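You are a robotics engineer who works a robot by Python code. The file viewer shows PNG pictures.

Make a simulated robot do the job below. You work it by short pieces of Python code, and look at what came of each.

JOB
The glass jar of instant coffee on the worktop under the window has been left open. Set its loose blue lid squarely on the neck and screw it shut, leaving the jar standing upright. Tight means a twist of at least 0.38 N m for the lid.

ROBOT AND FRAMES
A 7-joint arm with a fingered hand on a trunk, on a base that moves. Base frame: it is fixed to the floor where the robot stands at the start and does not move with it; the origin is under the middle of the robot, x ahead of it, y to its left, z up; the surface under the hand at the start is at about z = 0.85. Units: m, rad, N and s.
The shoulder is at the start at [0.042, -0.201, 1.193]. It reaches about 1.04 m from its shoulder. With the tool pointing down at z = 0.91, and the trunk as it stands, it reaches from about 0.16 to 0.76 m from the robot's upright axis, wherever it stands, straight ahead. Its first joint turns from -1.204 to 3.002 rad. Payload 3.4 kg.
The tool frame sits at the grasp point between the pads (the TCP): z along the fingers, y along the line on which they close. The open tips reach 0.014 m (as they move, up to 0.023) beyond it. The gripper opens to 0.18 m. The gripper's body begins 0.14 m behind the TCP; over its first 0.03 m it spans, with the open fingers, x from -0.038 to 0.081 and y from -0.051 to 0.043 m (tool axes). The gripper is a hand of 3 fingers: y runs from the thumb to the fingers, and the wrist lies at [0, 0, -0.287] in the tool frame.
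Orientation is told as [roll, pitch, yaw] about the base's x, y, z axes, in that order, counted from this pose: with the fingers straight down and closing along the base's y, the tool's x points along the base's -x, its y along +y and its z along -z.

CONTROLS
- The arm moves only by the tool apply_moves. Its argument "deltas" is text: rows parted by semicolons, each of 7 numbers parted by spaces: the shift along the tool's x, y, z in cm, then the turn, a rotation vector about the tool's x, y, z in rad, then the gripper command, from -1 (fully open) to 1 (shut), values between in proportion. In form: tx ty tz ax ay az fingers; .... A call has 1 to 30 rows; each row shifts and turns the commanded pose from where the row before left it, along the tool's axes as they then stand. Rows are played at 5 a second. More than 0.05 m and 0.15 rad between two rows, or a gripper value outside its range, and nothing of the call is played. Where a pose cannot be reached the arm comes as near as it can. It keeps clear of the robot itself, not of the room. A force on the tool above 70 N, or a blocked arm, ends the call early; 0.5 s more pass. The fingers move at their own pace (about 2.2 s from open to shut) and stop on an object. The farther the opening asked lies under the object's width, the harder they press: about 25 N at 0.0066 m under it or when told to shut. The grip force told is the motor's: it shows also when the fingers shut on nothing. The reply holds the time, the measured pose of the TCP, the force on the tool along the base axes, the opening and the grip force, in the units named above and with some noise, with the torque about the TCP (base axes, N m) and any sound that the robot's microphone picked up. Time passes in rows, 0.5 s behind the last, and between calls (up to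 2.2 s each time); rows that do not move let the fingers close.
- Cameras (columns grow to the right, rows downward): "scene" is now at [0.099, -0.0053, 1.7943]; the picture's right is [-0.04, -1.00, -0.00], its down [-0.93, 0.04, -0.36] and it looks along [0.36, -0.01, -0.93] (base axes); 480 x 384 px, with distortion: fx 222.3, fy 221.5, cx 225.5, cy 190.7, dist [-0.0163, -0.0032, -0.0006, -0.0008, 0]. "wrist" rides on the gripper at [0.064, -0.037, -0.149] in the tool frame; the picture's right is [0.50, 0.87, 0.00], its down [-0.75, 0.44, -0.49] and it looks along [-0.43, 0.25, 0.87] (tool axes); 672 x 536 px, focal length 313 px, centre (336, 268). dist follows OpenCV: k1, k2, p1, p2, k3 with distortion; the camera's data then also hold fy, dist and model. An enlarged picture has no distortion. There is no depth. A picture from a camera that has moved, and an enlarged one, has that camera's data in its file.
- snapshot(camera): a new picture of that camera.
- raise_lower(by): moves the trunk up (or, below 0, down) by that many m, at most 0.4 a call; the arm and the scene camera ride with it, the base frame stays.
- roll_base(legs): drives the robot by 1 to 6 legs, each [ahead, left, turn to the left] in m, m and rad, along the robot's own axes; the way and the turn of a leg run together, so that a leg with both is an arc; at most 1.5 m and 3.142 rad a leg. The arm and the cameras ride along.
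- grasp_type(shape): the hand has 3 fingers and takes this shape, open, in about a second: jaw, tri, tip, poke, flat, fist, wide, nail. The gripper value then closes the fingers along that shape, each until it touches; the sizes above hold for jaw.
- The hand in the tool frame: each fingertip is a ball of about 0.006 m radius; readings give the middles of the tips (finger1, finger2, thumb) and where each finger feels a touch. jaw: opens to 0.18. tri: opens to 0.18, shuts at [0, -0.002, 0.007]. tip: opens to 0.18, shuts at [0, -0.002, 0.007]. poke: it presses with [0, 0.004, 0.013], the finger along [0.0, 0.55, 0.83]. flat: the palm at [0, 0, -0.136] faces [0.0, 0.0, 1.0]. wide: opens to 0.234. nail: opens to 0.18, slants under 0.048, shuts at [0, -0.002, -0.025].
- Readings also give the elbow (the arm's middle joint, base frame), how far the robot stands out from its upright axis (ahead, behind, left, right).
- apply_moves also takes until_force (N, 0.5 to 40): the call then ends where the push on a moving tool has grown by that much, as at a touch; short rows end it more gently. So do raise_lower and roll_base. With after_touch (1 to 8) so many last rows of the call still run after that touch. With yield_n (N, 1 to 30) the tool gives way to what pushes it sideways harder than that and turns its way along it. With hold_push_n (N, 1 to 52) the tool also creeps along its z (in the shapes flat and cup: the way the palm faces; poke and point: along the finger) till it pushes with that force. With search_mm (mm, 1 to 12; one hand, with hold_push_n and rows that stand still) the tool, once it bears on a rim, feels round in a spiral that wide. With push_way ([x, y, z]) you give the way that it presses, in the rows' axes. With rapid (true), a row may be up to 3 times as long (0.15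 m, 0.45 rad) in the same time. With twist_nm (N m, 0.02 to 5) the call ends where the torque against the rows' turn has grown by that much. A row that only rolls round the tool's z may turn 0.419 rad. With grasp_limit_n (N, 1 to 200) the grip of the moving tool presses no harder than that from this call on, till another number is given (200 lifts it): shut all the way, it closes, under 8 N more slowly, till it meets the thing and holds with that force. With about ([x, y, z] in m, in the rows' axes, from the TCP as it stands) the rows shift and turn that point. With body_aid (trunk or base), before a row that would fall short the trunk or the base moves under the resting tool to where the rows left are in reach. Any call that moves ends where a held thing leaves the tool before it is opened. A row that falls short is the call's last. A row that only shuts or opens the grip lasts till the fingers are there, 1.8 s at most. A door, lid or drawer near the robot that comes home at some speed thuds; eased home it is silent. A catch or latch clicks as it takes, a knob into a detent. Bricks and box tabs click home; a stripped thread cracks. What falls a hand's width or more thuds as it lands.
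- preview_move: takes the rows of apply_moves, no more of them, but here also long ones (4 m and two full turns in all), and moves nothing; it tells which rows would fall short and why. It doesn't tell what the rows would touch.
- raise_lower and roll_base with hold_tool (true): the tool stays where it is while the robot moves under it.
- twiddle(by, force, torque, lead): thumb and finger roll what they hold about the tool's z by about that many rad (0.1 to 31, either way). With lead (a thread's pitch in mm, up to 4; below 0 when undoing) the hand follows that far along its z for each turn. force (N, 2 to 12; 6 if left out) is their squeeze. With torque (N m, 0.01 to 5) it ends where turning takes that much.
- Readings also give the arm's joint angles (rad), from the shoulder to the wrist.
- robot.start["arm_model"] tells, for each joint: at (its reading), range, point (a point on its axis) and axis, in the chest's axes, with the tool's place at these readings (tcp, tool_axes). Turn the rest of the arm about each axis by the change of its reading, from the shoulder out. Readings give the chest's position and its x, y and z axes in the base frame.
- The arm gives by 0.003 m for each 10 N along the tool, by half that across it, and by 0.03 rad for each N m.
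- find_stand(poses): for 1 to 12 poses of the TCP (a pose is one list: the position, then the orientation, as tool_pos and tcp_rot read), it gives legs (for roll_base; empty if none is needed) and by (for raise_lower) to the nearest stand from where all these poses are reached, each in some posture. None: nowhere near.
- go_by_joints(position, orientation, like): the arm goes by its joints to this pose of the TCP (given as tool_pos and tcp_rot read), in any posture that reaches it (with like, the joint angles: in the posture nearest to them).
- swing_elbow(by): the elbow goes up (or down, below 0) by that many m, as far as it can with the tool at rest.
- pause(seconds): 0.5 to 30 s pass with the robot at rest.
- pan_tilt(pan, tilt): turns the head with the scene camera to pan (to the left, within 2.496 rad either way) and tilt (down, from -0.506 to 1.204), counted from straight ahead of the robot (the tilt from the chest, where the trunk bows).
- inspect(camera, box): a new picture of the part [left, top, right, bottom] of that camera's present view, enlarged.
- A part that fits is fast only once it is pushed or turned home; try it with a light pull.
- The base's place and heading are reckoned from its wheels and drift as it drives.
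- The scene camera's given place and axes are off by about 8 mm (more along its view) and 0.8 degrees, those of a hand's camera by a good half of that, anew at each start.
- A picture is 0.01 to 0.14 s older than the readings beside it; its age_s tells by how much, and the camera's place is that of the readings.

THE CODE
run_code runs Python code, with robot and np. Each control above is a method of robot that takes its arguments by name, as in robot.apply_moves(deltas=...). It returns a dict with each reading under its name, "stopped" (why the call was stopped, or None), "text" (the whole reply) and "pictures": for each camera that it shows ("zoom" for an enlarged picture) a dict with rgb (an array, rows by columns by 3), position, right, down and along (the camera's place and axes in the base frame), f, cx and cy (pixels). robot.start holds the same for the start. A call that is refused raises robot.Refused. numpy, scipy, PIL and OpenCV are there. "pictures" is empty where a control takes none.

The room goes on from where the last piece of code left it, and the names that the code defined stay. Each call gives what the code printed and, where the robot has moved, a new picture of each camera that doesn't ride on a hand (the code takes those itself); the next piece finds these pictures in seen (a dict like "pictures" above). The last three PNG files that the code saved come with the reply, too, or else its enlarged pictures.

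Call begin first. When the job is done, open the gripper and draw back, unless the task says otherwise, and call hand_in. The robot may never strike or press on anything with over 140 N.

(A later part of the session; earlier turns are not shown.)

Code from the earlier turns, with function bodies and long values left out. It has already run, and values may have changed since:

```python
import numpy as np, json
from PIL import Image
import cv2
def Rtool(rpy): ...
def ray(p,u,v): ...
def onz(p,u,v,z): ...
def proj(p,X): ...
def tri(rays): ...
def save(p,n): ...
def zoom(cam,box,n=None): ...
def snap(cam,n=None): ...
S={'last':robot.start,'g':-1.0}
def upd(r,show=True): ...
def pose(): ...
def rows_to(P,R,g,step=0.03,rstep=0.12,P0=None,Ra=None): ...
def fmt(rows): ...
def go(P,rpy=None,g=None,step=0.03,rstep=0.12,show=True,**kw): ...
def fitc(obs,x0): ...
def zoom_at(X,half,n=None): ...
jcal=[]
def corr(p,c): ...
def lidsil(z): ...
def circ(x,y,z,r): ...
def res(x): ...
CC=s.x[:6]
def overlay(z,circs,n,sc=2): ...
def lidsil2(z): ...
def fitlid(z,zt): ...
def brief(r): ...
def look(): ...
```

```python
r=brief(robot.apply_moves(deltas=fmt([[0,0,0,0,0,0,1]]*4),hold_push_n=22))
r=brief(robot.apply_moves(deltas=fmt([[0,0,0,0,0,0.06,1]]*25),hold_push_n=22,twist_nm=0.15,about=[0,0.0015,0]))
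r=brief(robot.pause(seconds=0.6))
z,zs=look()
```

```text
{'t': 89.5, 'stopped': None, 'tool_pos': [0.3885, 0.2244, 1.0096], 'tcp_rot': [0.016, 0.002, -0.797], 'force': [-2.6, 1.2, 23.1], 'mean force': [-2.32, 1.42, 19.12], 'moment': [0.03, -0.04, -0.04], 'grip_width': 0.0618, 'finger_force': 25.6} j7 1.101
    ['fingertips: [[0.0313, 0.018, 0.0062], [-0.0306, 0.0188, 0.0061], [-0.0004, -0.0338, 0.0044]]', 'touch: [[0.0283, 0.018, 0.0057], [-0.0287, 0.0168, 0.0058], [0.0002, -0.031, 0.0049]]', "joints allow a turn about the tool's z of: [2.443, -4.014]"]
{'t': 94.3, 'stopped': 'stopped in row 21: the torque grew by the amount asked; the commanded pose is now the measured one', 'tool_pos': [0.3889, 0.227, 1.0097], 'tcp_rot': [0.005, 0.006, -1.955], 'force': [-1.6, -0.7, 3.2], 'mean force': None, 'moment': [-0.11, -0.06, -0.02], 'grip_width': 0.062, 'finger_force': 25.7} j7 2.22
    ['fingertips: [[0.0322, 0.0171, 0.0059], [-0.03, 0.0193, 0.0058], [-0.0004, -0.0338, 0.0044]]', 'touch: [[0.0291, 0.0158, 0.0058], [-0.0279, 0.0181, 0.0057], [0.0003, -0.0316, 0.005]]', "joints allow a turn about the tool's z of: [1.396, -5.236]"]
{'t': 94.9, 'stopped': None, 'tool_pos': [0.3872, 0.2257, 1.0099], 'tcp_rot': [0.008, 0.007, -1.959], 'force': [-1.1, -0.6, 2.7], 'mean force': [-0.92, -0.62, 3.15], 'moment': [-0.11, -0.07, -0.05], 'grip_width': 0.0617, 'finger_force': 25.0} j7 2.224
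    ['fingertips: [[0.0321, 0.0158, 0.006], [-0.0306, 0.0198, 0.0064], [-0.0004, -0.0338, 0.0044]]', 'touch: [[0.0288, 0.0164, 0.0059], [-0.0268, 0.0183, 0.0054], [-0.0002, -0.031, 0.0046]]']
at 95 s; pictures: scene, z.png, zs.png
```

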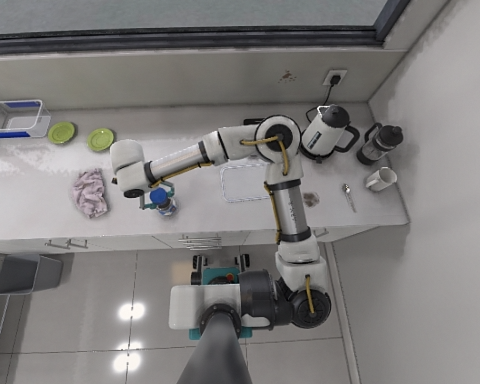

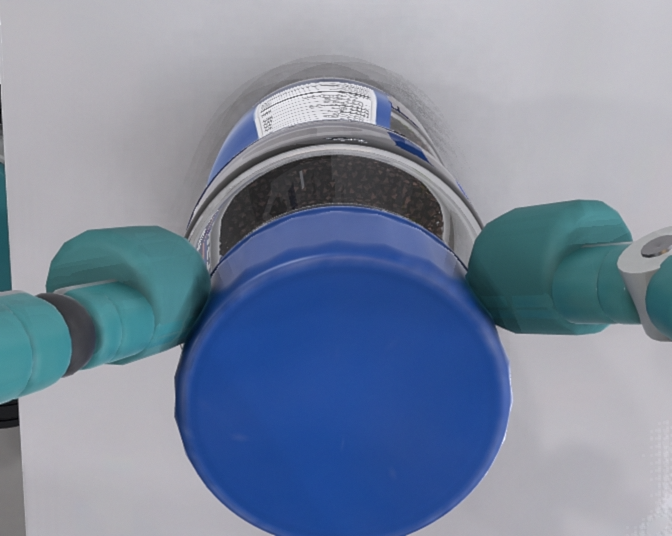

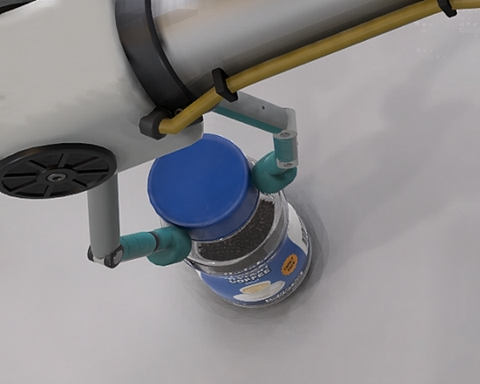

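```python
r=brief(robot.apply_moves(deltas='0 0 -0.08 0 0 0 1; 0 0 0 0 0 0 1'))
r=brief(robot.apply_moves(deltas='0 0 0 0 0 0 -0.1; 0 0 0 0 0 0 -0.1')); S['g']=-0.1
P,_=pose()
r=go([P[0],P[1],1.05],[0,0,-1.96],step=0.015)
jviews=[]
for yaw in (-1.96,-0.3,1.3):
    if yaw!=-1.96: r=go([P[0],P[1],1.05],[0,0,yaw],rstep=0.14)
    r=upd(robot.pause(seconds=0.5),False)
    z=zoom_at([P[0],P[1],1.0],90)
    L,e=fitlid(z,1.014); print(L.round(4),e)
    jviews.append(z)
Image.fromarray(np.hstack([z['rgb'] for z in jviews])).save('c.png')
zs=zoom('scene',[125,165,205,229],'zs.png')
```

```text
{'t': 95.3, 'stopped': None, 'tool_pos': [0.3872, 0.2255, 1.0099], 'tcp_rot': [0.007, 0.005, -1.957], 'force': [-1.0, -0.1, 1.4], 'mean force': None, 'moment': [-0.08, -0.11, -0.03], 'grip_width': 0.0617, 'finger_force': 24.6} j7 2.224
    ['fingertips: [[0.0321, 0.0158, 0.006], [-0.0291, 0.0193, 0.0057], [-0.0004, -0.0338, 0.0044]]', 'touch: [[0.0302, 0.0147, 0.0065], [-0.0269, 0.0176, 0.0055], [-0.0001, -0.0313, 0.0048]]', "joints allow a turn about the tool's z of: [1.396, -5.236]"]
{'t': 96.9, 'stopped': None, 'tool_pos': [0.3867, 0.2275, 1.0084], 'tcp_rot': [0.004, 0.008, -1.956], 'force': [0.0, 0.1, -0.2], 'mean force': [0.03, -0.43, 0.67], 'moment': [0.0, 0.0, -0.01], 'grip_width': 0.0987, 'finger_force': 0.0} j7 2.222
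    ['fingertips: [[0.0476, 0.0272, 0.0057], [-0.0496, 0.0288, 0.0068], [-0.0007, -0.0561, 0.0065]]', "joints allow a turn about the tool's z of: [1.396, -5.236]"]
{'t': 98.1, 'stopped': None, 'tool_pos': [0.3866, 0.225, 1.0491], 'tcp_rot': [0.005, 0.0, -1.958], 'force': [-0.2, 0.8, 0.2], 'moment': [0.0, -0.03, -0.01], 'grip_width': 0.099, 'finger_force': 0.0, 'joint angles': [2.145, -0.08, -1.607, 1.78, 2.051, -1.403, 2.196]}
[0.3885 0.225  1.0128] 3.8770201790378565
{'t': 101.6, 'stopped': None, 'tool_pos': [0.389, 0.2297, 1.0514], 'tcp_rot': [-0.001, 0.003, -0.301], 'force': [-0.1, -0.5, -0.1], 'moment': [-0.02, -0.01, -0.02], 'grip_width': 0.099, 'finger_force': 0.1, 'joint angles': [1.943, -0.084, -1.442, 1.775, 1.888, -1.606, 0.613]}
[0.3891 0.2267 1.0136] 1.539373072581725
{'t': 105.6, 'stopped': None, 'tool_pos': [0.3863, 0.228, 1.0502], 'tcp_rot': [0.007, 0.001, 1.298], 'force': [-0.7, 0.1, -0.5], 'moment': [-0.02, -0.01, -0.01], 'grip_width': 0.099, 'finger_force': 0.0, 'joint angles': [1.827, -0.096, -1.328, 1.785, 1.806, -1.745, -0.942]}
[0.3894 0.2259 1.0139] 13.086795506629471
at 106 s; pictures: scene, zs.png
```

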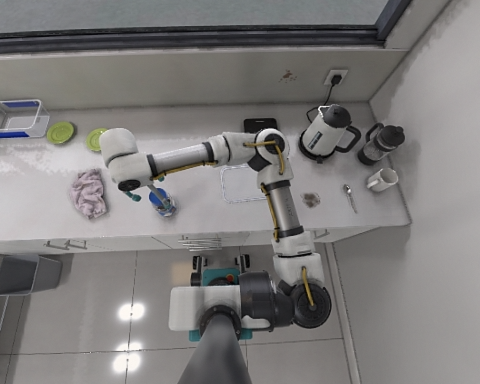

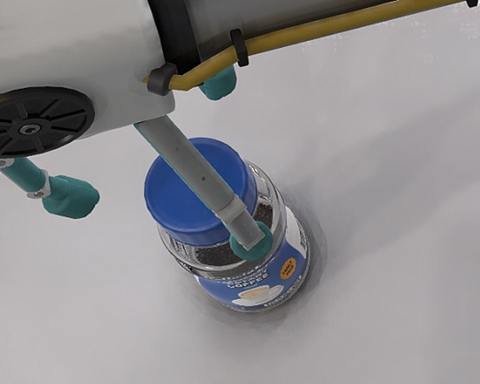

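View /workdir/runs/start0/c.png

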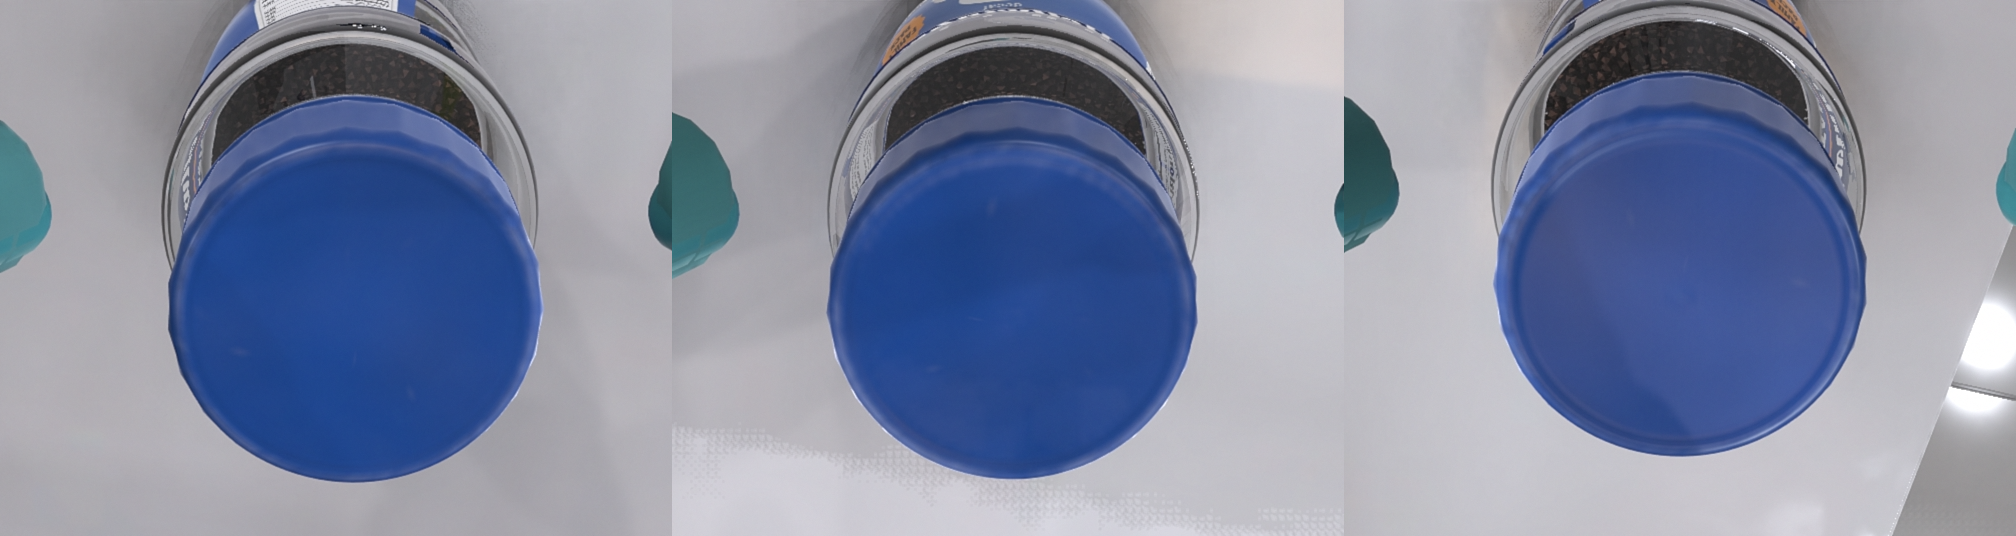

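```python
C=np.array([0.389,0.2258])
r=go([*C,1.03],[0,0,0.7],rstep=0.12,step=0.01)
r=go([*C,1.011],[0,0,0.7],step=0.005,until_force=4)
for i in range(3):
    P,R=pose(); err=np.r_[C,1.011]-P; rp=np.array(S['last']['tcp_rot'][:2])
    if np.abs(err).max()<0.0008 and np.abs(rp).max()<0.005: break
    r=go(P+0.6*err,[*(0.4*rp),0.7])
r=brief(robot.apply_moves(deltas='0 0 0 0 0 0 0.2; 0 0 0 0 0 0 0.2'))
r=brief(robot.apply_moves(deltas='0 0 0 0 0 0 1; 0 0 0 0 0 0 1; 0 0 0 0 0 0 1',grasp_limit_n=6)); S['g']=1
r=brief(robot.apply_moves(deltas='0 0 0 0 0 0 1; 0 0 0 0 0 0 1; 0 0 0 0 0 0 1',grasp_limit_n=200))
z,zs=look()
```

```text
{'t': 108.1, 'stopped': None, 'tool_pos': [0.3901, 0.2238, 1.0298], 'tcp_rot': [0.0, -0.002, 0.704], 'force': [-0.4, -0.2, -0.6], 'moment': [0.02, 0.03, -0.01], 'grip_width': 0.099, 'finger_force': 0.2, 'joint angles': [1.833, -0.08, -1.389, 1.812, 1.791, -1.684, -0.353]}
{'t': 109.4, 'stopped': None, 'tool_pos': [0.3882, 0.2266, 1.0107], 'tcp_rot': [0.0, 0.0, 0.704], 'force': [-0.2, 0.2, 0.2], 'moment': [0.0, -0.02, -0.02], 'grip_width': 0.099, 'finger_force': 0.1, 'joint angles': [1.819, -0.082, -1.428, 1.824, 1.772, -1.651, -0.347]}
{'t': 109.7, 'stopped': None, 'tool_pos': [0.3881, 0.2268, 1.0108], 'tcp_rot': [0.0, 0.0, 0.695], 'force': [0.5, -0.7, -0.2], 'moment': [0.01, 0.02, -0.02], 'grip_width': 0.099, 'finger_force': 0.1, 'joint angles': [1.819, -0.082, -1.428, 1.824, 1.772, -1.651, -0.342]}
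{'t': 110.2, 'stopped': None, 'tool_pos': [0.3898, 0.2259, 1.0113], 'tcp_rot': [0.003, 0.0, 0.695], 'force': [0.1, 0.1, 0.1], 'moment': [0.01, 0.0, -0.01], 'grip_width': 0.099, 'finger_force': 0.1, 'joint angles': [1.819, -0.08, -1.426, 1.822, 1.772, -1.651, -0.342]}
{'t': 111.3, 'stopped': None, 'tool_pos': [0.3898, 0.2259, 1.0114], 'tcp_rot': [0.003, 0.0, 0.695], 'force': [0.1, 0.4, 0.5], 'mean force': [-0.09, 0.13, 0.09], 'moment': [0.01, -0.01, 0.0], 'grip_width': 0.0723, 'finger_force': 0.0} j7 -0.342
    ['fingertips: [[0.0372, 0.021, 0.0074], [-0.0371, 0.0205, 0.0076], [-0.0005, -0.0418, 0.0072]]', "joints allow a turn about the tool's z of: [4.014, -2.618]"]
{'t': 112.7, 'stopped': None, 'tool_pos': [0.3896, 0.226, 1.0113], 'tcp_rot': [0.003, 0.0, 0.695], 'force': [0.0, 0.1, 0.2], 'mean force': [0.03, -0.05, 0.01], 'moment': [-0.01, 0.0, 0.02], 'grip_width': 0.061, 'finger_force': 6.6} j7 -0.342
    ['fingertips: [[0.0323, 0.0186, 0.0066], [-0.0307, 0.0183, 0.0065], [0.0001, -0.0364, 0.0063]]', 'touch: [[0.0295, 0.016, 0.0076], [-0.0274, 0.0159, 0.0071], [-0.0001, -0.0322, 0.0066]]', "joints allow a turn about the tool's z of: [4.014, -2.618]"]
{'t': 113.5, 'stopped': None, 'tool_pos': [0.3897, 0.226, 1.0111], 'tcp_rot': [0.003, 0.0, 0.695], 'force': [1.0, -0.5, 0.9], 'mean force': [0.23, -0.21, 0.24], 'moment': [0.06, 0.03, 0.01], 'grip_width': 0.0596, 'finger_force': 24.9} j7 -0.342
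    ['fingertips: [[0.0309, 0.0186, 0.0068], [-0.0299, 0.0188, 0.0071], [-0.0003, -0.0332, 0.0061]]', 'touch: [[0.0294, 0.0168, 0.0076], [-0.0283, 0.0163, 0.0073], [-0.0004, -0.0306, 0.0062]]', "joints allow a turn about the tool's z of: [4.014, -2.618]"]
at 114 s; pictures: scene, z.png, zs.png
```

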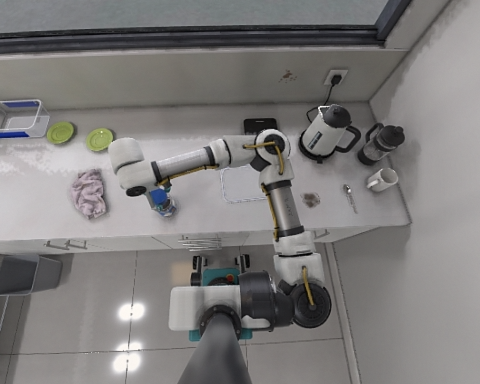

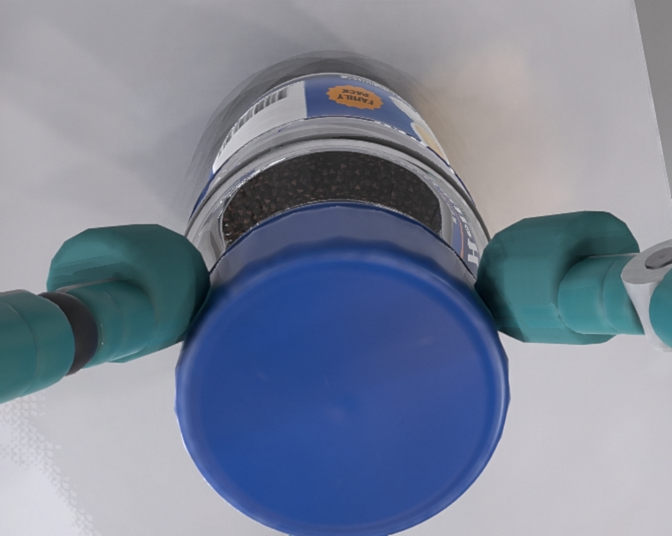

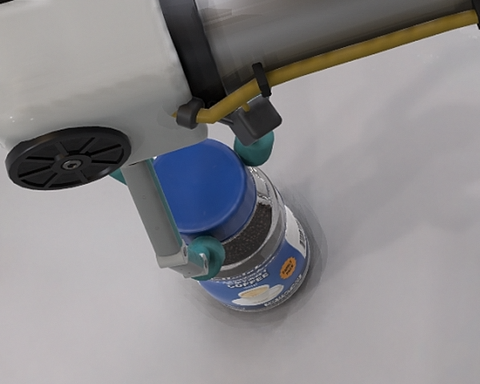

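```python
def sticker(z,cen=None):
    im=z['rgb'].astype(int)
    m=((im[...,0]-im[...,2])>55)&((im[...,0]-im[...,1])>28)
    m=cv2.morphologyEx(m.astype(np.uint8),cv2.MORPH_CLOSE,np.ones((7,7),np.uint8))
    n,l,st,ce=cv2.connectedComponentsWithStats(m)
    if n<2: return None
    k=1+np.argmax(st[1:,4]); u,v=ce[k]
    o,d=ray(corr(z,CC),u,v)
    if cen is None: cen=pose()[0][:2]
    a=d[:2]@d[:2]; b=2*d[:2]@(o[:2]-cen); c=(o[:2]-cen)@(o[:2]-cen)-0.0388**2
    D=b*b-4*a*c
    if D<0: return None
    X=o+d*(-b-np.sqrt(D))/(2*a)
    return round(float(np.arctan2(X[1]-cen[1],X[0]-cen[0])),3),round(float(X[2]),3),int(st[k,4])
print('orig',sticker(jcal[2][0],np.array([0.3892,0.2225])),'now',sticker(z))
def step(a,push,n=3,g=1):
    r=robot.apply_moves(deltas=fmt([[0,0,0,0,0,a/n,g]]*n+[[0,0,0,0,0,0,g]]*2),hold_push_n=push,about=[0,0.001,0]); S['last']=r
    z=zoom('wrist',[220,110,460,302])
    print('yaw',r['tcp_rot'],'pos',r['tool_pos'],'F',r.get('mean force'),'M',r['moment'],'w',r['grip_width'],'st',sticker(z),r['stopped'],[l for l in r['text'].split('\n') if 'sound' in l or 'hear' in l])
    return r,z
r,z=step(0,25,6)
for i in range(5):
    r,z=step(0.06,25)
    if r['moment'][2]>0.45 or r['stopped']: break
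print(r['text'])
z,zs=look()
```

```text
orig (-1.923, 0.893, 868) now (-2.111, 0.891, 790)
yaw [0.001, -0.008, 0.702] pos [0.39, 0.2255, 1.009] F [0.25, -1.08, 18.97] M [-0.01, 0.09, -0.06] w 0.0605 st (-2.116, 0.901, 796) None []
yaw [-0.002, -0.007, 0.646] pos [0.3904, 0.2259, 1.0088] F [1.32, -0.81, 24.31] M [-0.02, 0.19, 0.15] w 0.061 st (-2.126, 0.903, 800) None []
yaw [-0.001, -0.004, 0.586] pos [0.3909, 0.225, 1.0088] F [2.25, 0.18, 24.73] M [-0.03, 0.22, 0.25] w 0.061 st (-2.148, 0.909, 802) None []
yaw [-0.002, -0.005, 0.523] pos [0.391, 0.2255, 1.0085] F [1.32, -2.02, 23.77] M [-0.05, 0.24, 0.06] w 0.0617 st (-2.223, 0.886, 827) None []
yaw [0.002, -0.003, 0.461] pos [0.3893, 0.2248, 1.0052] F [0.38, -3.85, 22.86] M [-0.04, 0.15, 0.05] w 0.0614 st (-2.264, 0.892, 852) None []
yaw [0.005, -0.001, 0.402] pos [0.3886, 0.226, 1.0036] F [0.75, -2.53, 23.42] M [-0.03, 0.26, 0.03] w 0.0614 st (-2.285, 0.894, 845) None []
t: 121.3
tool_pos: [0.3886, 0.226, 1.0036]
tcp_rot: [0.005, -0.001, 0.402]
force: [0.0, -2.0, 22.3]
mean force: [0.75, -2.53, 23.42]
moment: [-0.03, 0.26, 0.03]
grip_width: 0.0614
finger_force: 24.7
shape: tri
fingertips: [[0.032, 0.0173, 0.0055], [-0.0269, 0.0214, 0.0054], [-0.0005, -0.035, 0.0057]]
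touch: [[0.031, 0.0163, 0.0058], [-0.0251, 0.0191, 0.0062], [0.0001, -0.0317, 0.0063]]
joint angles: [1.815, -0.08, -1.447, 1.822, 1.765, -1.632, -0.056]
elbow: [0.4159, -0.1395, 1.2588]
joints allow a turn about the tool's z of: [3.665, -2.967]
trunk travel left (down, up): [-0.3, 0.242]
robot x, y, heading: [-0.0017, 0.0009, 0.002]
stands out: [0.491, 0.255, 0.293, 0.268]
chest position: [0.0235, -0.0039, 1.1947]
chest axes: [[0.9974, 0.0002, -0.0726], [0.0, 1.0, 0.0031], [0.0726, -0.0031, 0.9974]]
head pan, tilt: [-0.04, 1.201]
at 121 s; pictures: scene, z.png, zs.png
```

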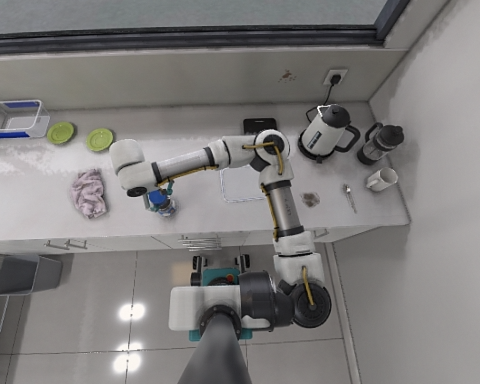

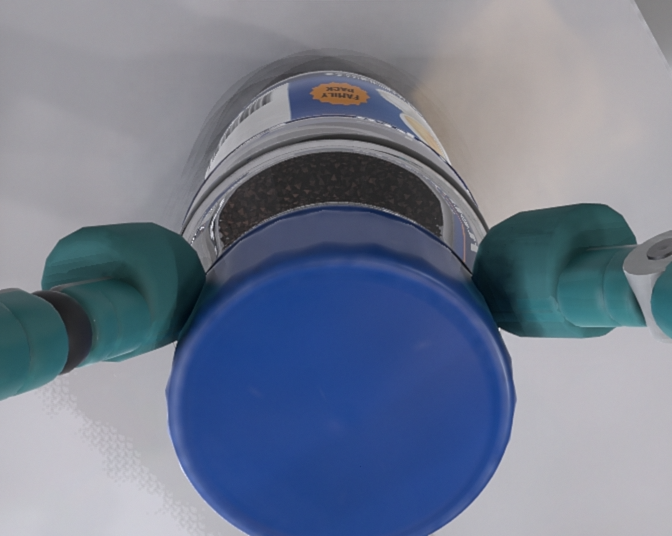

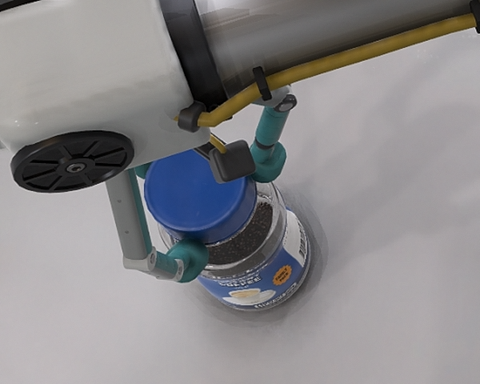

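```python
r=brief(robot.apply_moves(deltas=fmt([[0,0,0,0,0,0,1]]*10),hold_push_n=2))
r=brief(robot.apply_moves(deltas='0 0 0 0 0 0 -0.1; 0 0 0 0 0 0 -0.1')); S['g']=-0.1
P,_=pose()
r=go([P[0],P[1],1.05],[0,0,0.4],step=0.015)
def survey(yaws):
    Ls=[];zz=[]
    for yaw in yaws:
        P,_=pose()
        if abs(S['last']['tcp_rot'][2]-yaw)>0.05: r=go([*C,1.05],[0,0,yaw],rstep=0.14,show=False)
        r=upd(robot.pause(seconds=0.5),False)
        z=zoom_at([*C,0.985],105)
        L,e=fitlid(z,1.014); print(L.round(4),round(e,1),sticker(z,L[:2])); Ls.append(L); zz.append(z)
    return np.mean(Ls,0),zz
L,zz=survey([0.4,0.9])
Image.fromarray(np.hstack([z['rgb'] for z in zz])).save('c.png')
```

```text
{'t': 123.5, 'stopped': None, 'tool_pos': [0.3888, 0.2252, 1.0045], 'tcp_rot': [0.003, 0.005, 0.404], 'force': [-0.7, -0.7, 1.8], 'mean force': [-0.44, -1.29, 5.28], 'moment': [0.07, 0.17, 0.0], 'grip_width': 0.0613, 'finger_force': 24.4} j7 -0.052
    ['fingertips: [[0.032, 0.0173, 0.0055], [-0.0269, 0.0214, 0.0054], [-0.0005, -0.035, 0.0057]]', 'touch: [[0.0293, 0.0152, 0.0056], [-0.0257, 0.0193, 0.0061], [-0.0005, -0.0315, 0.0062]]', "joints allow a turn about the tool's z of: [3.665, -2.967]"]
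{'t': 125.1, 'stopped': None, 'tool_pos': [0.3891, 0.2246, 1.0037], 'tcp_rot': [0.0, 0.001, 0.403], 'force': [-0.4, 0.3, 0.8], 'mean force': [-0.15, -0.25, 0.83], 'moment': [-0.01, -0.01, 0.02], 'grip_width': 0.098, 'finger_force': 0.0} j7 -0.049
    ['fingertips: [[0.0485, 0.0274, 0.0078], [-0.0479, 0.0284, 0.0077], [0.0004, -0.0559, 0.0071]]', "joints allow a turn about the tool's z of: [3.665, -2.967]"]
{'t': 126.8, 'stopped': None, 'tool_pos': [0.3889, 0.226, 1.0504], 'tcp_rot': [-0.004, -0.006, 0.397], 'force': [-0.8, -0.1, -0.6], 'moment': [0.01, 0.02, 0.02], 'grip_width': 0.0981, 'finger_force': 0.1, 'joint angles': [1.876, -0.086, -1.372, 1.792, 1.829, -1.695, -0.049]}
[0.3885 0.2248 1.0123] 19.3 (-2.274, 0.898, 752)
[0.3878 0.2236 1.0133] 6.0 (-2.233, 0.905, 579)
at 129 s; pictures: scene, c.png
```

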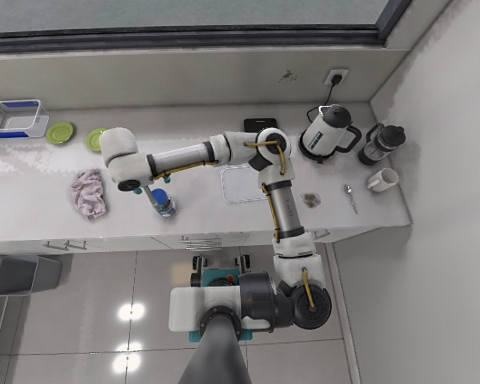

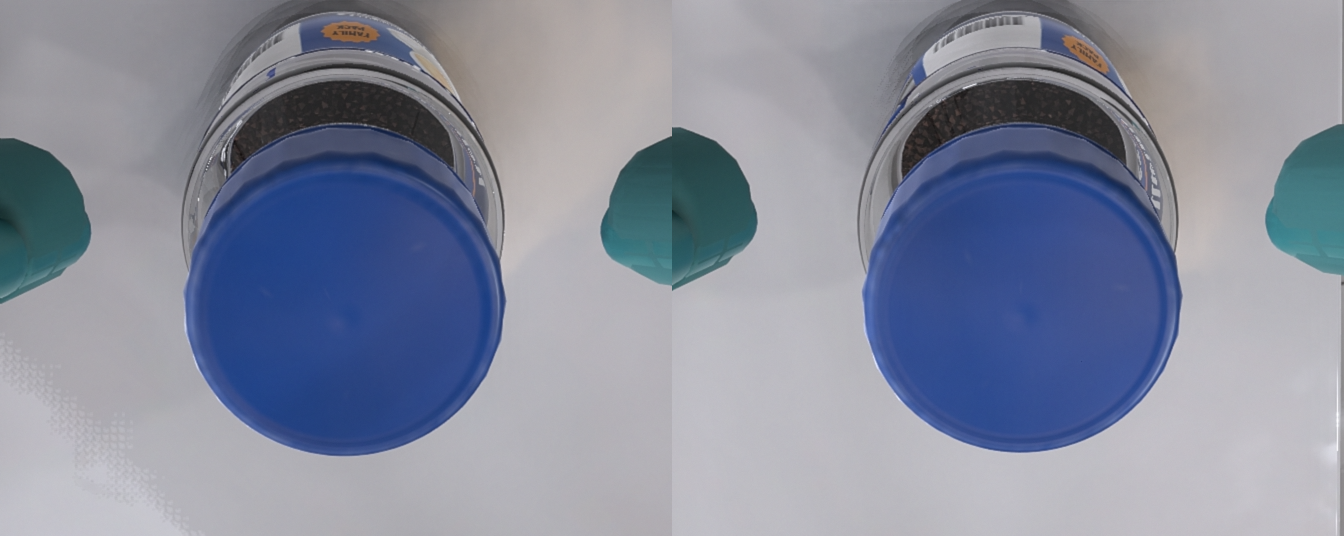

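```python
C=np.array([0.3882,0.2243])
def settle(P1,yaw,n=4):
    for i in range(n):
        P,R=pose(); err=np.array(P1)-P; rp=np.array(S['last']['tcp_rot'][:2])
        if np.abs(err[:2]).max()<0.0007 and abs(err[2])<0.002 and np.abs(rp).max()<0.005: break
        r=go(P+0.6*err,[*(0.4*rp),yaw],show=False)
    print('settled',S['last']['tool_pos'],S['last']['tcp_rot'])
r=brief(robot.apply_moves(deltas='0 0 0 0 0 0 0.6; 0 0 0 0 0 0 0.6')); S['g']=0.6
r=go([*C,1.034],[0,0,0.9],step=0.008)
settle([*C,1.034],0.9)
r=brief(robot.apply_moves(deltas=fmt([[0,0,0.1,0,0,0,0.6]]*12),until_force=3))
z,zs=look()
```

```text
{'t': 131.0, 'stopped': None, 'tool_pos': [0.3907, 0.2229, 1.0501], 'tcp_rot': [-0.001, 0.001, 0.901], 'force': [-0.2, -0.5, -0.3], 'mean force': [-0.04, -0.16, 0.04], 'moment': [-0.02, 0.01, 0.0], 'grip_width': 0.0355, 'finger_force': 0.1} j7 -0.555
    ['fingertips: [[0.0205, 0.0123, 0.0072], [-0.0205, 0.0115, 0.0071], [-0.0002, -0.0238, 0.0075]]', "joints allow a turn about the tool's z of: [4.189, -2.443]"]
{'t': 132.2, 'stopped': None, 'tool_pos': [0.3875, 0.225, 1.0345], 'tcp_rot': [-0.003, 0.001, 0.901], 'force': [0.6, -0.6, 0.1], 'moment': [0.03, 0.02, 0.01], 'grip_width': 0.0355, 'finger_force': 0.0, 'joint angles': [1.829, -0.091, -1.363, 1.805, 1.792, -1.716, -0.545]}
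settled [0.3879, 0.2244, 1.0332] [0.0, 0.003, 0.903]
{'t': 135.5, 'stopped': "stopped in row 6: the force on the tool changed by as much as was asked; the commanded pose now lies on the row's line, as far along as the tool got", 'tool_pos': [0.3876, 0.2246, 1.0312], 'tcp_rot': [0.0, 0.003, 0.905], 'force': [0.1, -0.1, 0.4], 'mean force': None, 'moment': [0.01, 0.02, 0.0], 'grip_width': 0.0367, 'finger_force': 0.1} j7 -0.545
    ['fingertips: [[0.0205, 0.0123, 0.0072], [-0.0205, 0.0115, 0.0071], [0.0006, -0.0254, 0.0075]]', "joints allow a turn about the tool's z of: [4.189, -2.443]"]
at 136 s; pictures: scene, z.png, zs.png
```

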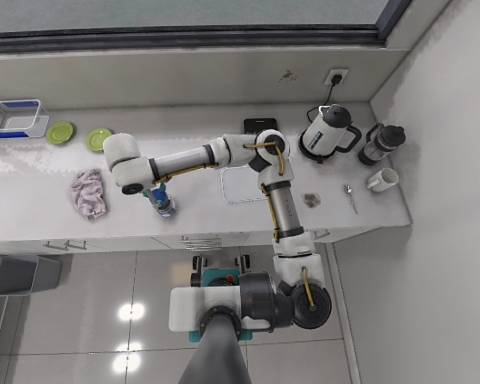

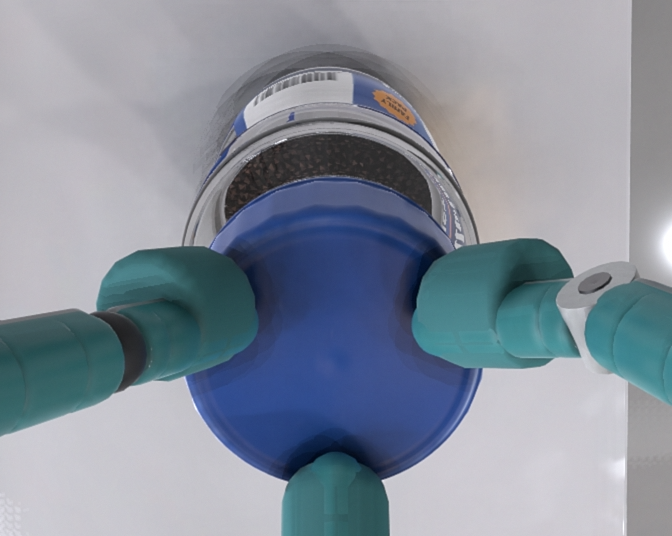

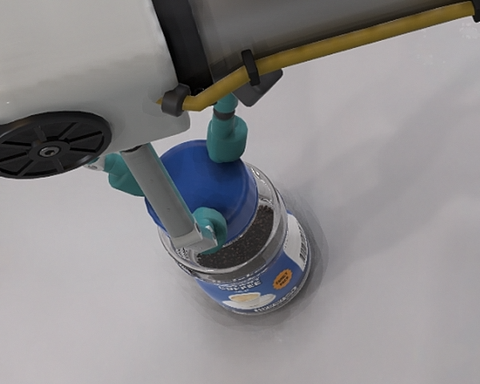

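```python
for F in (8,18,30):
    r=brief(robot.apply_moves(deltas=fmt([[0,0,0,0,0,0,0.6]]*8),hold_push_n=F))
    tips=np.array(r['fingertips'])
    if r['stopped'] or np.hypot(tips[:,0],tips[:,1]).max()>0.030 or tips[:,2].min()<0.0: break
z,zs=look(); print(sticker(z))
```

```text
{'t': 137.8, 'stopped': None, 'tool_pos': [0.3869, 0.2252, 1.0311], 'tcp_rot': [0.004, -0.001, 0.904], 'force': [-1.1, 1.6, 8.6], 'mean force': [-0.18, 0.27, 7.67], 'moment': [0.11, 0.03, 0.01], 'grip_width': 0.0359, 'finger_force': 0.0} j7 -0.545
    ['fingertips: [[0.0205, 0.0123, 0.0072], [-0.0205, 0.0115, 0.0071], [0.0006, -0.0254, 0.0075]]', 'touch: [[0.0211, 0.0111, 0.0149], [-0.0211, 0.0126, 0.0149], -]', "joints allow a turn about the tool's z of: [4.189, -2.443]"]
{'t': 139.8, 'stopped': None, 'tool_pos': [0.3872, 0.2252, 1.0307], 'tcp_rot': [0.001, -0.003, 0.904], 'force': [-0.1, -0.5, 18.3], 'mean force': [0.46, 0.4, 16.42], 'moment': [-0.05, 0.02, -0.02], 'grip_width': 0.0368, 'finger_force': 0.0} j7 -0.545
    ['fingertips: [[0.0205, 0.0123, 0.0072], [-0.0205, 0.0115, 0.0071], [-0.0001, -0.0241, 0.0065]]', 'touch: [[0.0204, 0.0121, 0.0139], [-0.0208, 0.0116, 0.0136], [-0.0001, -0.0251, 0.0139]]', "joints allow a turn about the tool's z of: [4.189, -2.443]"]
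{'t': 141.8, 'stopped': None, 'tool_pos': [0.387, 0.2252, 1.0308], 'tcp_rot': [0.003, -0.005, 0.904], 'force': [0.3, 0.3, 31.3], 'mean force': [-0.21, -0.17, 28.54], 'moment': [-0.13, 0.08, 0.03], 'grip_width': 0.0355, 'finger_force': 0.0} j7 -0.548
    ['fingertips: [[0.0205, 0.0123, 0.0072], [-0.0205, 0.0115, 0.0071], [-0.0001, -0.0241, 0.0065]]', 'touch: [[0.0217, 0.0116, 0.0141], [-0.0208, 0.0116, 0.0138], [0.0013, -0.0259, 0.0141]]', "joints allow a turn about the tool's z of: [4.189, -2.443]"]
(-2.205, 0.91, 504)
at 142 s; pictures: scene, z.png, zs.png
```

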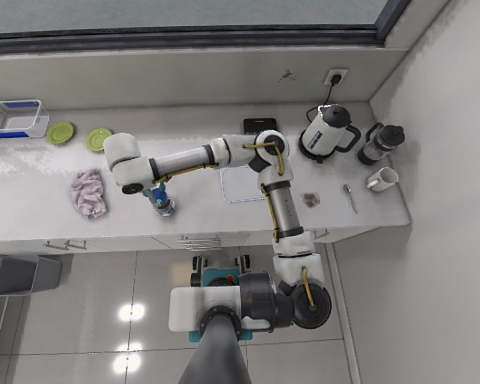

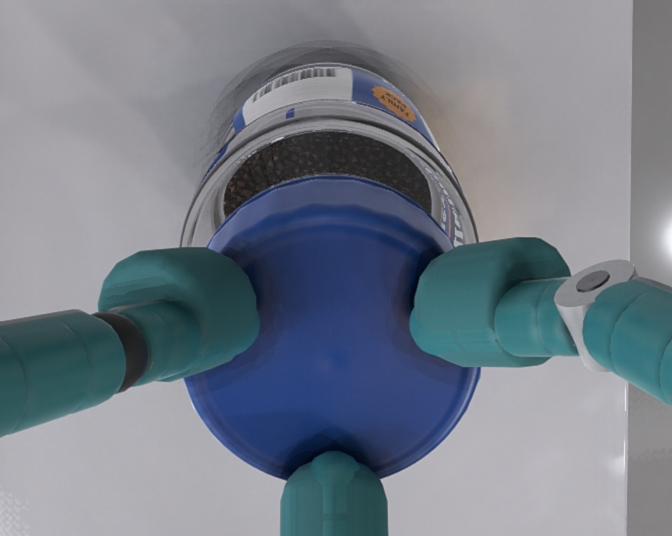

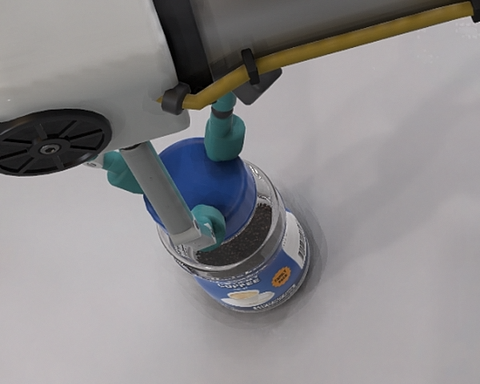

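```python
def step(a,push,n=3,g=0.6,still=2):
    r=robot.apply_moves(deltas=fmt([[0,0,0,0,0,a/n,g]]*n+[[0,0,0,0,0,0,g]]*still),hold_push_n=push); S['last']=r
    z=zoom('wrist',[220,110,460,302])
    print('rot',r['tcp_rot'],'pos',r['tool_pos'],'F',r.get('mean force') or r['force'],'M',r['moment'],'st',sticker(z,C),r['stopped'],[l for l in r['text'].split('\n') if 'sound' in l or 'hear' in l or l.startswith('touch')])
    return r,z
r,z=step(0,40,5)
r,z=step(0,48,5)
zs_=[z]
for i in range(5):
    r,z=step(0.05,48); zs_.append(z)
    tips=np.array(r['fingertips'])
    if r['moment'][2]>0.52 or r['stopped'] or np.hypot(tips[:,0],tips[:,1]).max()>0.029 or np.hypot(*r['force'][:2])>7: break
print(r['text'])
z,zs=look()
```

```text
rot [0.001, -0.003, 0.904] pos [0.3872, 0.2253, 1.0308] F [-0.09, -0.64, 38.03] M [-0.16, 0.16, 0.01] st (-2.241, 0.911, 520) None ['touch: [[0.0209, 0.0119, 0.0139], [-0.0209, 0.012, 0.0141], [0.0011, -0.0257, 0.0139]]']
rot [0.0, -0.005, 0.901] pos [0.3881, 0.2248, 1.0306] F [-0.48, -0.9, 46.07] M [-0.11, 0.03, -0.04] st (-2.209, 0.908, 536) None ['touch: [[0.0206, 0.0121, 0.0137], [-0.0206, 0.0124, 0.0138], [0.0007, -0.0252, 0.0133]]']
rot [0.0, -0.006, 0.866] pos [0.3885, 0.2253, 1.031] F [1.0, 0.78, 48.5] M [-0.28, 0.12, 0.33] st (-2.27, 0.902, 553) None ['touch: [[0.0219, 0.0125, 0.0142], [-0.0202, 0.0126, 0.0136], [0.0014, -0.0262, 0.0138]]']
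rot [0.003, -0.005, 0.813] pos [0.3886, 0.2251, 1.0311] F [2.08, 0.83, 48.89] M [-0.23, 0.13, 0.37] st (-2.281, 0.901, 578) None ['touch: [[0.0217, 0.0118, 0.014], [-0.0209, 0.0118, 0.015], [0.0009, -0.0263, 0.0135]]']
rot [0.0, -0.011, 0.763] pos [0.3873, 0.2243, 1.0303] F [-0.57, -1.5, 48.1] M [-0.05, 0.07, 0.28] st (-2.259, 0.896, 601) None ['touch: [[0.0219, 0.0111, 0.0139], [-0.0225, 0.0132, 0.014], [0.002, -0.0264, 0.0146]]']
rot [0.009, -0.008, 0.713] pos [0.3888, 0.2253, 1.0319] F [0.43, -2.08, 47.58] M [-0.12, 0.04, 0.4] st (-2.256, 0.905, 598) None ['touch: [[0.0223, 0.0107, 0.0144], [-0.0226, 0.0121, 0.0147], [0.0006, -0.0258, 0.0139]]']
rot [0.002, -0.009, 0.663] pos [0.3892, 0.2257, 1.0314] F [2.27, -0.76, 47.27] M [-0.26, 0.1, 0.33] st (-2.24, 0.912, 630) None ['touch: [[0.0207, 0.0143, 0.0134], [-0.02, 0.0112, 0.0134], [0.0009, -0.0263, 0.0133]]']
t: 152.8
tool_pos: [0.3892, 0.2257, 1.0314]
tcp_rot: [0.002, -0.009, 0.663]
force: [2.9, -0.2, 46.7]
mean force: [2.27, -0.76, 47.27]
moment: [-0.26, 0.1, 0.33]
grip_width: 0.0361
finger_force: 0.0
shape: tri
fingertips: [[0.0209, 0.0146, 0.0072], [-0.0211, 0.0098, 0.007], [-0.0003, -0.0238, 0.0077]]
touch: [[0.0207, 0.0143, 0.0134], [-0.02, 0.0112, 0.0134], [0.0009, -0.0263, 0.0133]]
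joint angles: [1.82, -0.087, -1.375, 1.799, 1.778, -1.702, -0.314]
elbow: [0.4138, -0.1361, 1.2621]
joints allow a turn about the tool's z of: [4.014, -2.618]
trunk travel left (down, up): [-0.297, 0.245]
robot x, y, heading: [-0.0017, 0.0009, 0.002]
stands out: [0.488, 0.255, 0.293, 0.269]
chest position: [0.0216, -0.0044, 1.1912]
chest axes: [[0.9973, 0.0003, -0.0739], [0.0, 1.0, 0.0038], [0.0739, -0.0038, 0.9973]]
head pan, tilt: [-0.04, 1.201]
at 153 s; pictures: scene, z.png, zs.png
```

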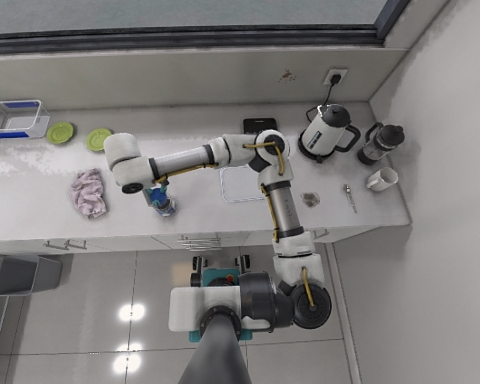

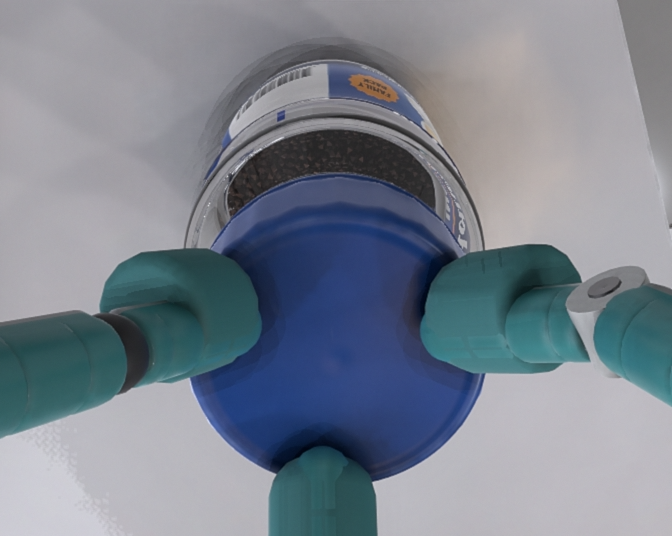

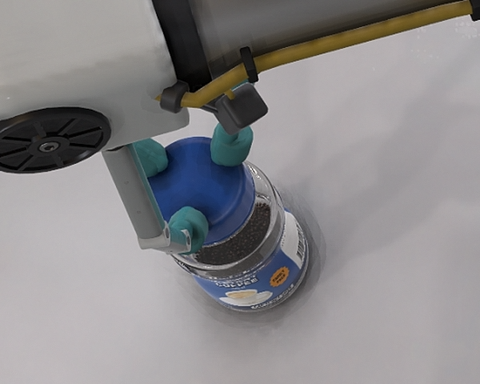

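```python
def enh(z,box=(170,40,500,490)):
    im=z['rgb'][box[1]:box[3],box[0]:box[2]]
    lab=cv2.cvtColor(im,cv2.COLOR_RGB2LAB)
    lab[...,0]=cv2.createCLAHE(4,(4,4)).apply(lab[...,0])
    return cv2.cvtColor(lab,cv2.COLOR_LAB2RGB)
Image.fromarray(np.vstack([np.hstack([enh(z) for z in zs_[:3]]),np.hstack([enh(z) for z in zs_[3:6]])])).save('c.png')
```

```text
at 153 s; pictures: c.png
```

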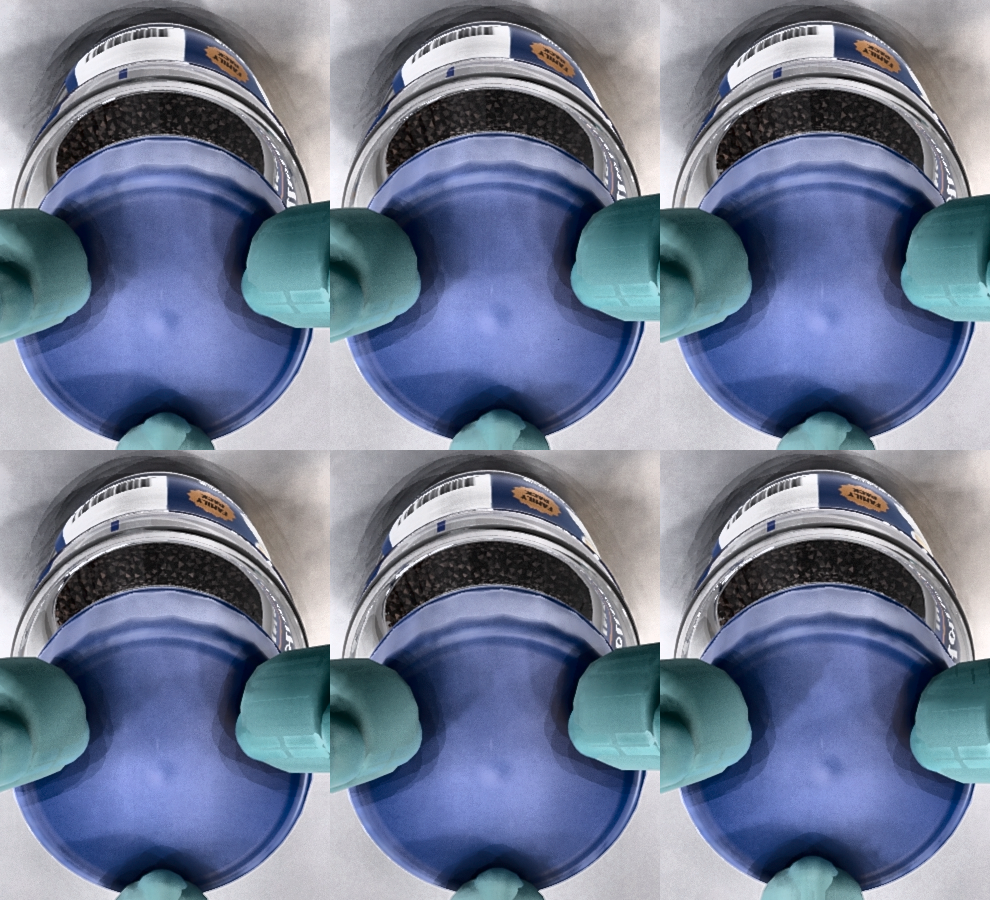

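```python
zs_=[]
for i in range(6):
    r,z=step(0.05,50); zs_.append(z)
    tips=np.array(r['fingertips']); print('     ',r['fingertips'])
    if r['moment'][2]>0.58 or r['stopped'] or np.hypot(tips[:,0],tips[:,1]).max()>0.029 or np.hypot(*r['force'][:2])>7: break
while len(zs_)<6: zs_.append(zs_[-1])
Image.fromarray(np.vstack([np.hstack([enh(z) for z in zs_[:3]]),np.hstack([enh(z) for z in zs_[3:6]])])).save('c.png')
zs=zoom('scene',[125,165,205,229],'zs.png')
```

```text
rot [-0.012, -0.003, 0.603] pos [0.3926, 0.2196, 1.0249] F [3.8, -3.49, 45.02] M [-0.35, -0.23, 0.03] st (-2.328, 0.906, 671) None ['touch: [-, -, [0.0013, -0.0107, 0.0057]]']
      [[0.0043, 0.0015, -0.0001], [-0.0029, -0.0019, 0.0005], [0.0, -0.0095, 0.0]]
at 154 s; pictures: scene, c.png, zs.png
```

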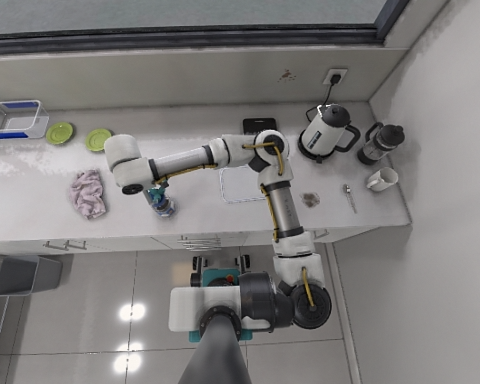

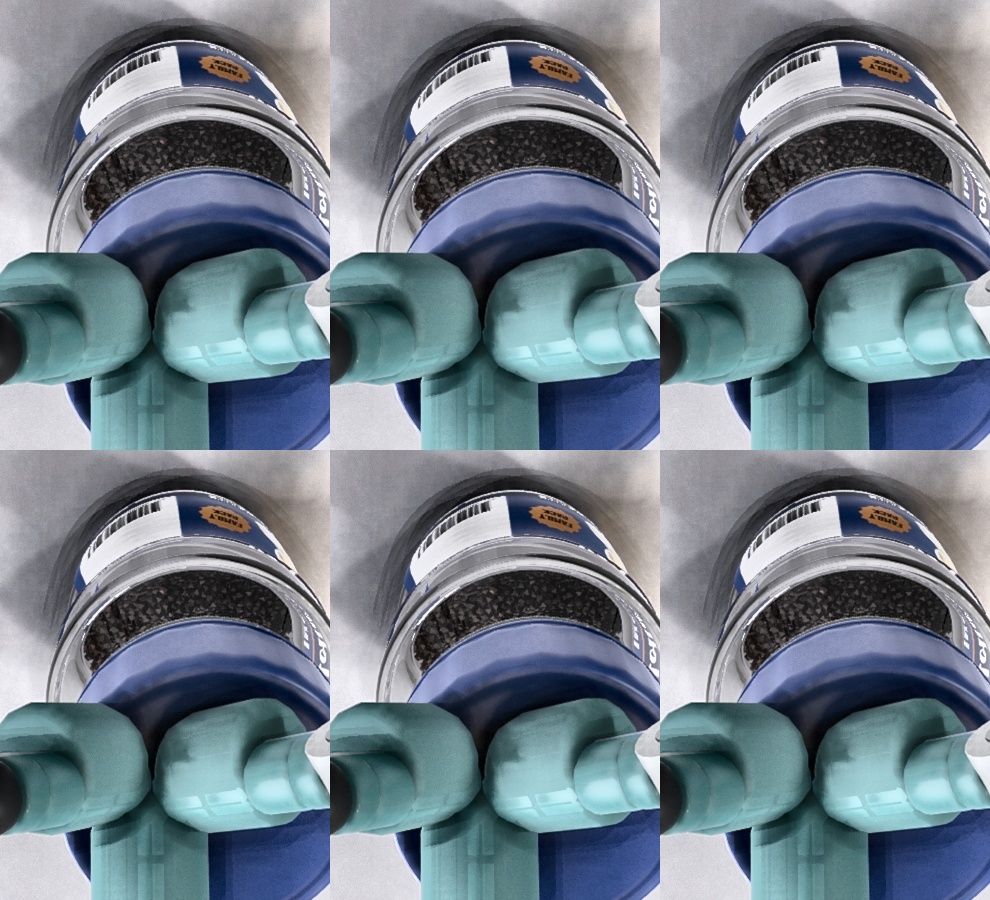

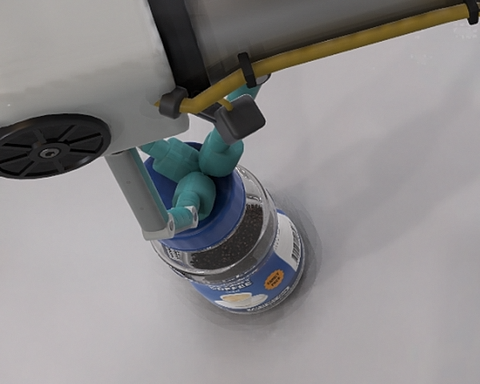

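```python
for F in (30,15,3):
    r=brief(robot.apply_moves(deltas=fmt([[0,0,0,0,0,0,0.6]]*5),hold_push_n=F))
r=brief(robot.apply_moves(deltas=fmt([[0,0,-0.2,0,0,0,0.6]]*6+[[0,0,-0.6,0,0,0,0.6]]*2)))
r=brief(robot.apply_moves(deltas='0 0 0 0 0 0 -0.1; 0 0 0 0 0 0 -0.1')); S['g']=-0.1
L,zz=survey([0.4,0.9])
Image.fromarray(np.hstack([z['rgb'] for z in zz])).save('c.png')
```

```text
{'t': 156.1, 'stopped': None, 'tool_pos': [0.3903, 0.2224, 1.0272], 'tcp_rot': [-0.008, -0.005, 0.602], 'force': [2.5, -2.8, 31.0], 'mean force': [3.37, -5.47, 33.38], 'moment': [-0.34, -0.21, 0.04], 'grip_width': 0.0355, 'finger_force': 0.4} j7 -0.25
    ['fingertips: [[0.014, 0.0067, 0.0039], [-0.0142, 0.0071, 0.0039], [-0.0005, -0.0189, 0.0037]]', 'touch: [[0.0119, 0.0085, 0.0108], [-0.0125, 0.0083, 0.0107], [0.0004, -0.0199, 0.0107]]', "joints allow a turn about the tool's z of: [3.84, -2.793]"]
{'t': 157.3, 'stopped': None, 'tool_pos': [0.3891, 0.2252, 1.0294], 'tcp_rot': [-0.004, -0.001, 0.602], 'force': [1.8, -1.2, 14.9], 'mean force': [2.07, -1.41, 20.44], 'moment': [-0.12, -0.06, 0.02], 'grip_width': 0.0351, 'finger_force': 0.6} j7 -0.25
    ['fingertips: [[0.0168, 0.0085, 0.005], [-0.016, 0.0087, 0.0054], [0.0006, -0.0203, 0.0045]]', 'touch: [[0.0161, 0.0096, 0.0113], [-0.0152, 0.0105, 0.0119], [-0.0001, -0.0224, 0.0122]]', "joints allow a turn about the tool's z of: [3.84, -2.793]"]
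{'t': 158.5, 'stopped': None, 'tool_pos': [0.3887, 0.2249, 1.0303], 'tcp_rot': [-0.004, -0.001, 0.602], 'force': [-0.5, 0.7, 4.2], 'mean force': [0.76, 0.37, 7.37], 'moment': [0.0, -0.06, 0.02], 'grip_width': 0.0352, 'finger_force': 0.4} j7 -0.244
    ['fingertips: [[0.0183, 0.0109, 0.0053], [-0.0191, 0.0097, 0.0069], [0.0, -0.0226, 0.0067]]', 'touch: [[0.0178, 0.0108, 0.0131], [-0.0182, 0.0117, 0.0132], [0.0001, -0.0231, 0.014]]', "joints allow a turn about the tool's z of: [3.84, -2.793]"]
{'t': 159.7, 'stopped': 'stopped in row 4: the held thing left the tool; the commanded pose is now the measured one', 'tool_pos': [0.3878, 0.2245, 1.0324], 'tcp_rot': [0.001, 0.0, 0.604], 'force': [-0.8, -0.1, -0.4], 'mean force': None, 'moment': [0.01, -0.01, 0.0], 'grip_width': 0.0376, 'finger_force': 0.1} j7 -0.246
    ['fingertips: [[0.0208, 0.0117, 0.0069], [-0.0209, 0.0113, 0.0075], [-0.0003, -0.0239, 0.0065]]', "joints allow a turn about the tool's z of: [3.84, -2.793]"]
{'t': 161.0, 'stopped': None, 'tool_pos': [0.3878, 0.2245, 1.0322], 'tcp_rot': [0.001, 0.002, 0.604], 'force': [-0.3, 0.0, 1.4], 'mean force': [0.16, -0.05, -0.01], 'moment': [-0.03, 0.0, 0.02], 'grip_width': 0.0981, 'finger_force': 0.1} j7 -0.246
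    ['fingertips: [[0.0478, 0.0276, 0.007], [-0.0483, 0.0288, 0.0064], [-0.0004, -0.0564, 0.0072]]', "joints allow a turn about the tool's z of: [3.84, -2.793]"]
[0.3887 0.226  1.0124] 19.8 (-2.299, 0.897, 761)
[0.3883 0.2244 1.013 ] 5.3 (-2.256, 0.903, 596)
at 164 s; pictures: scene, c.png
```

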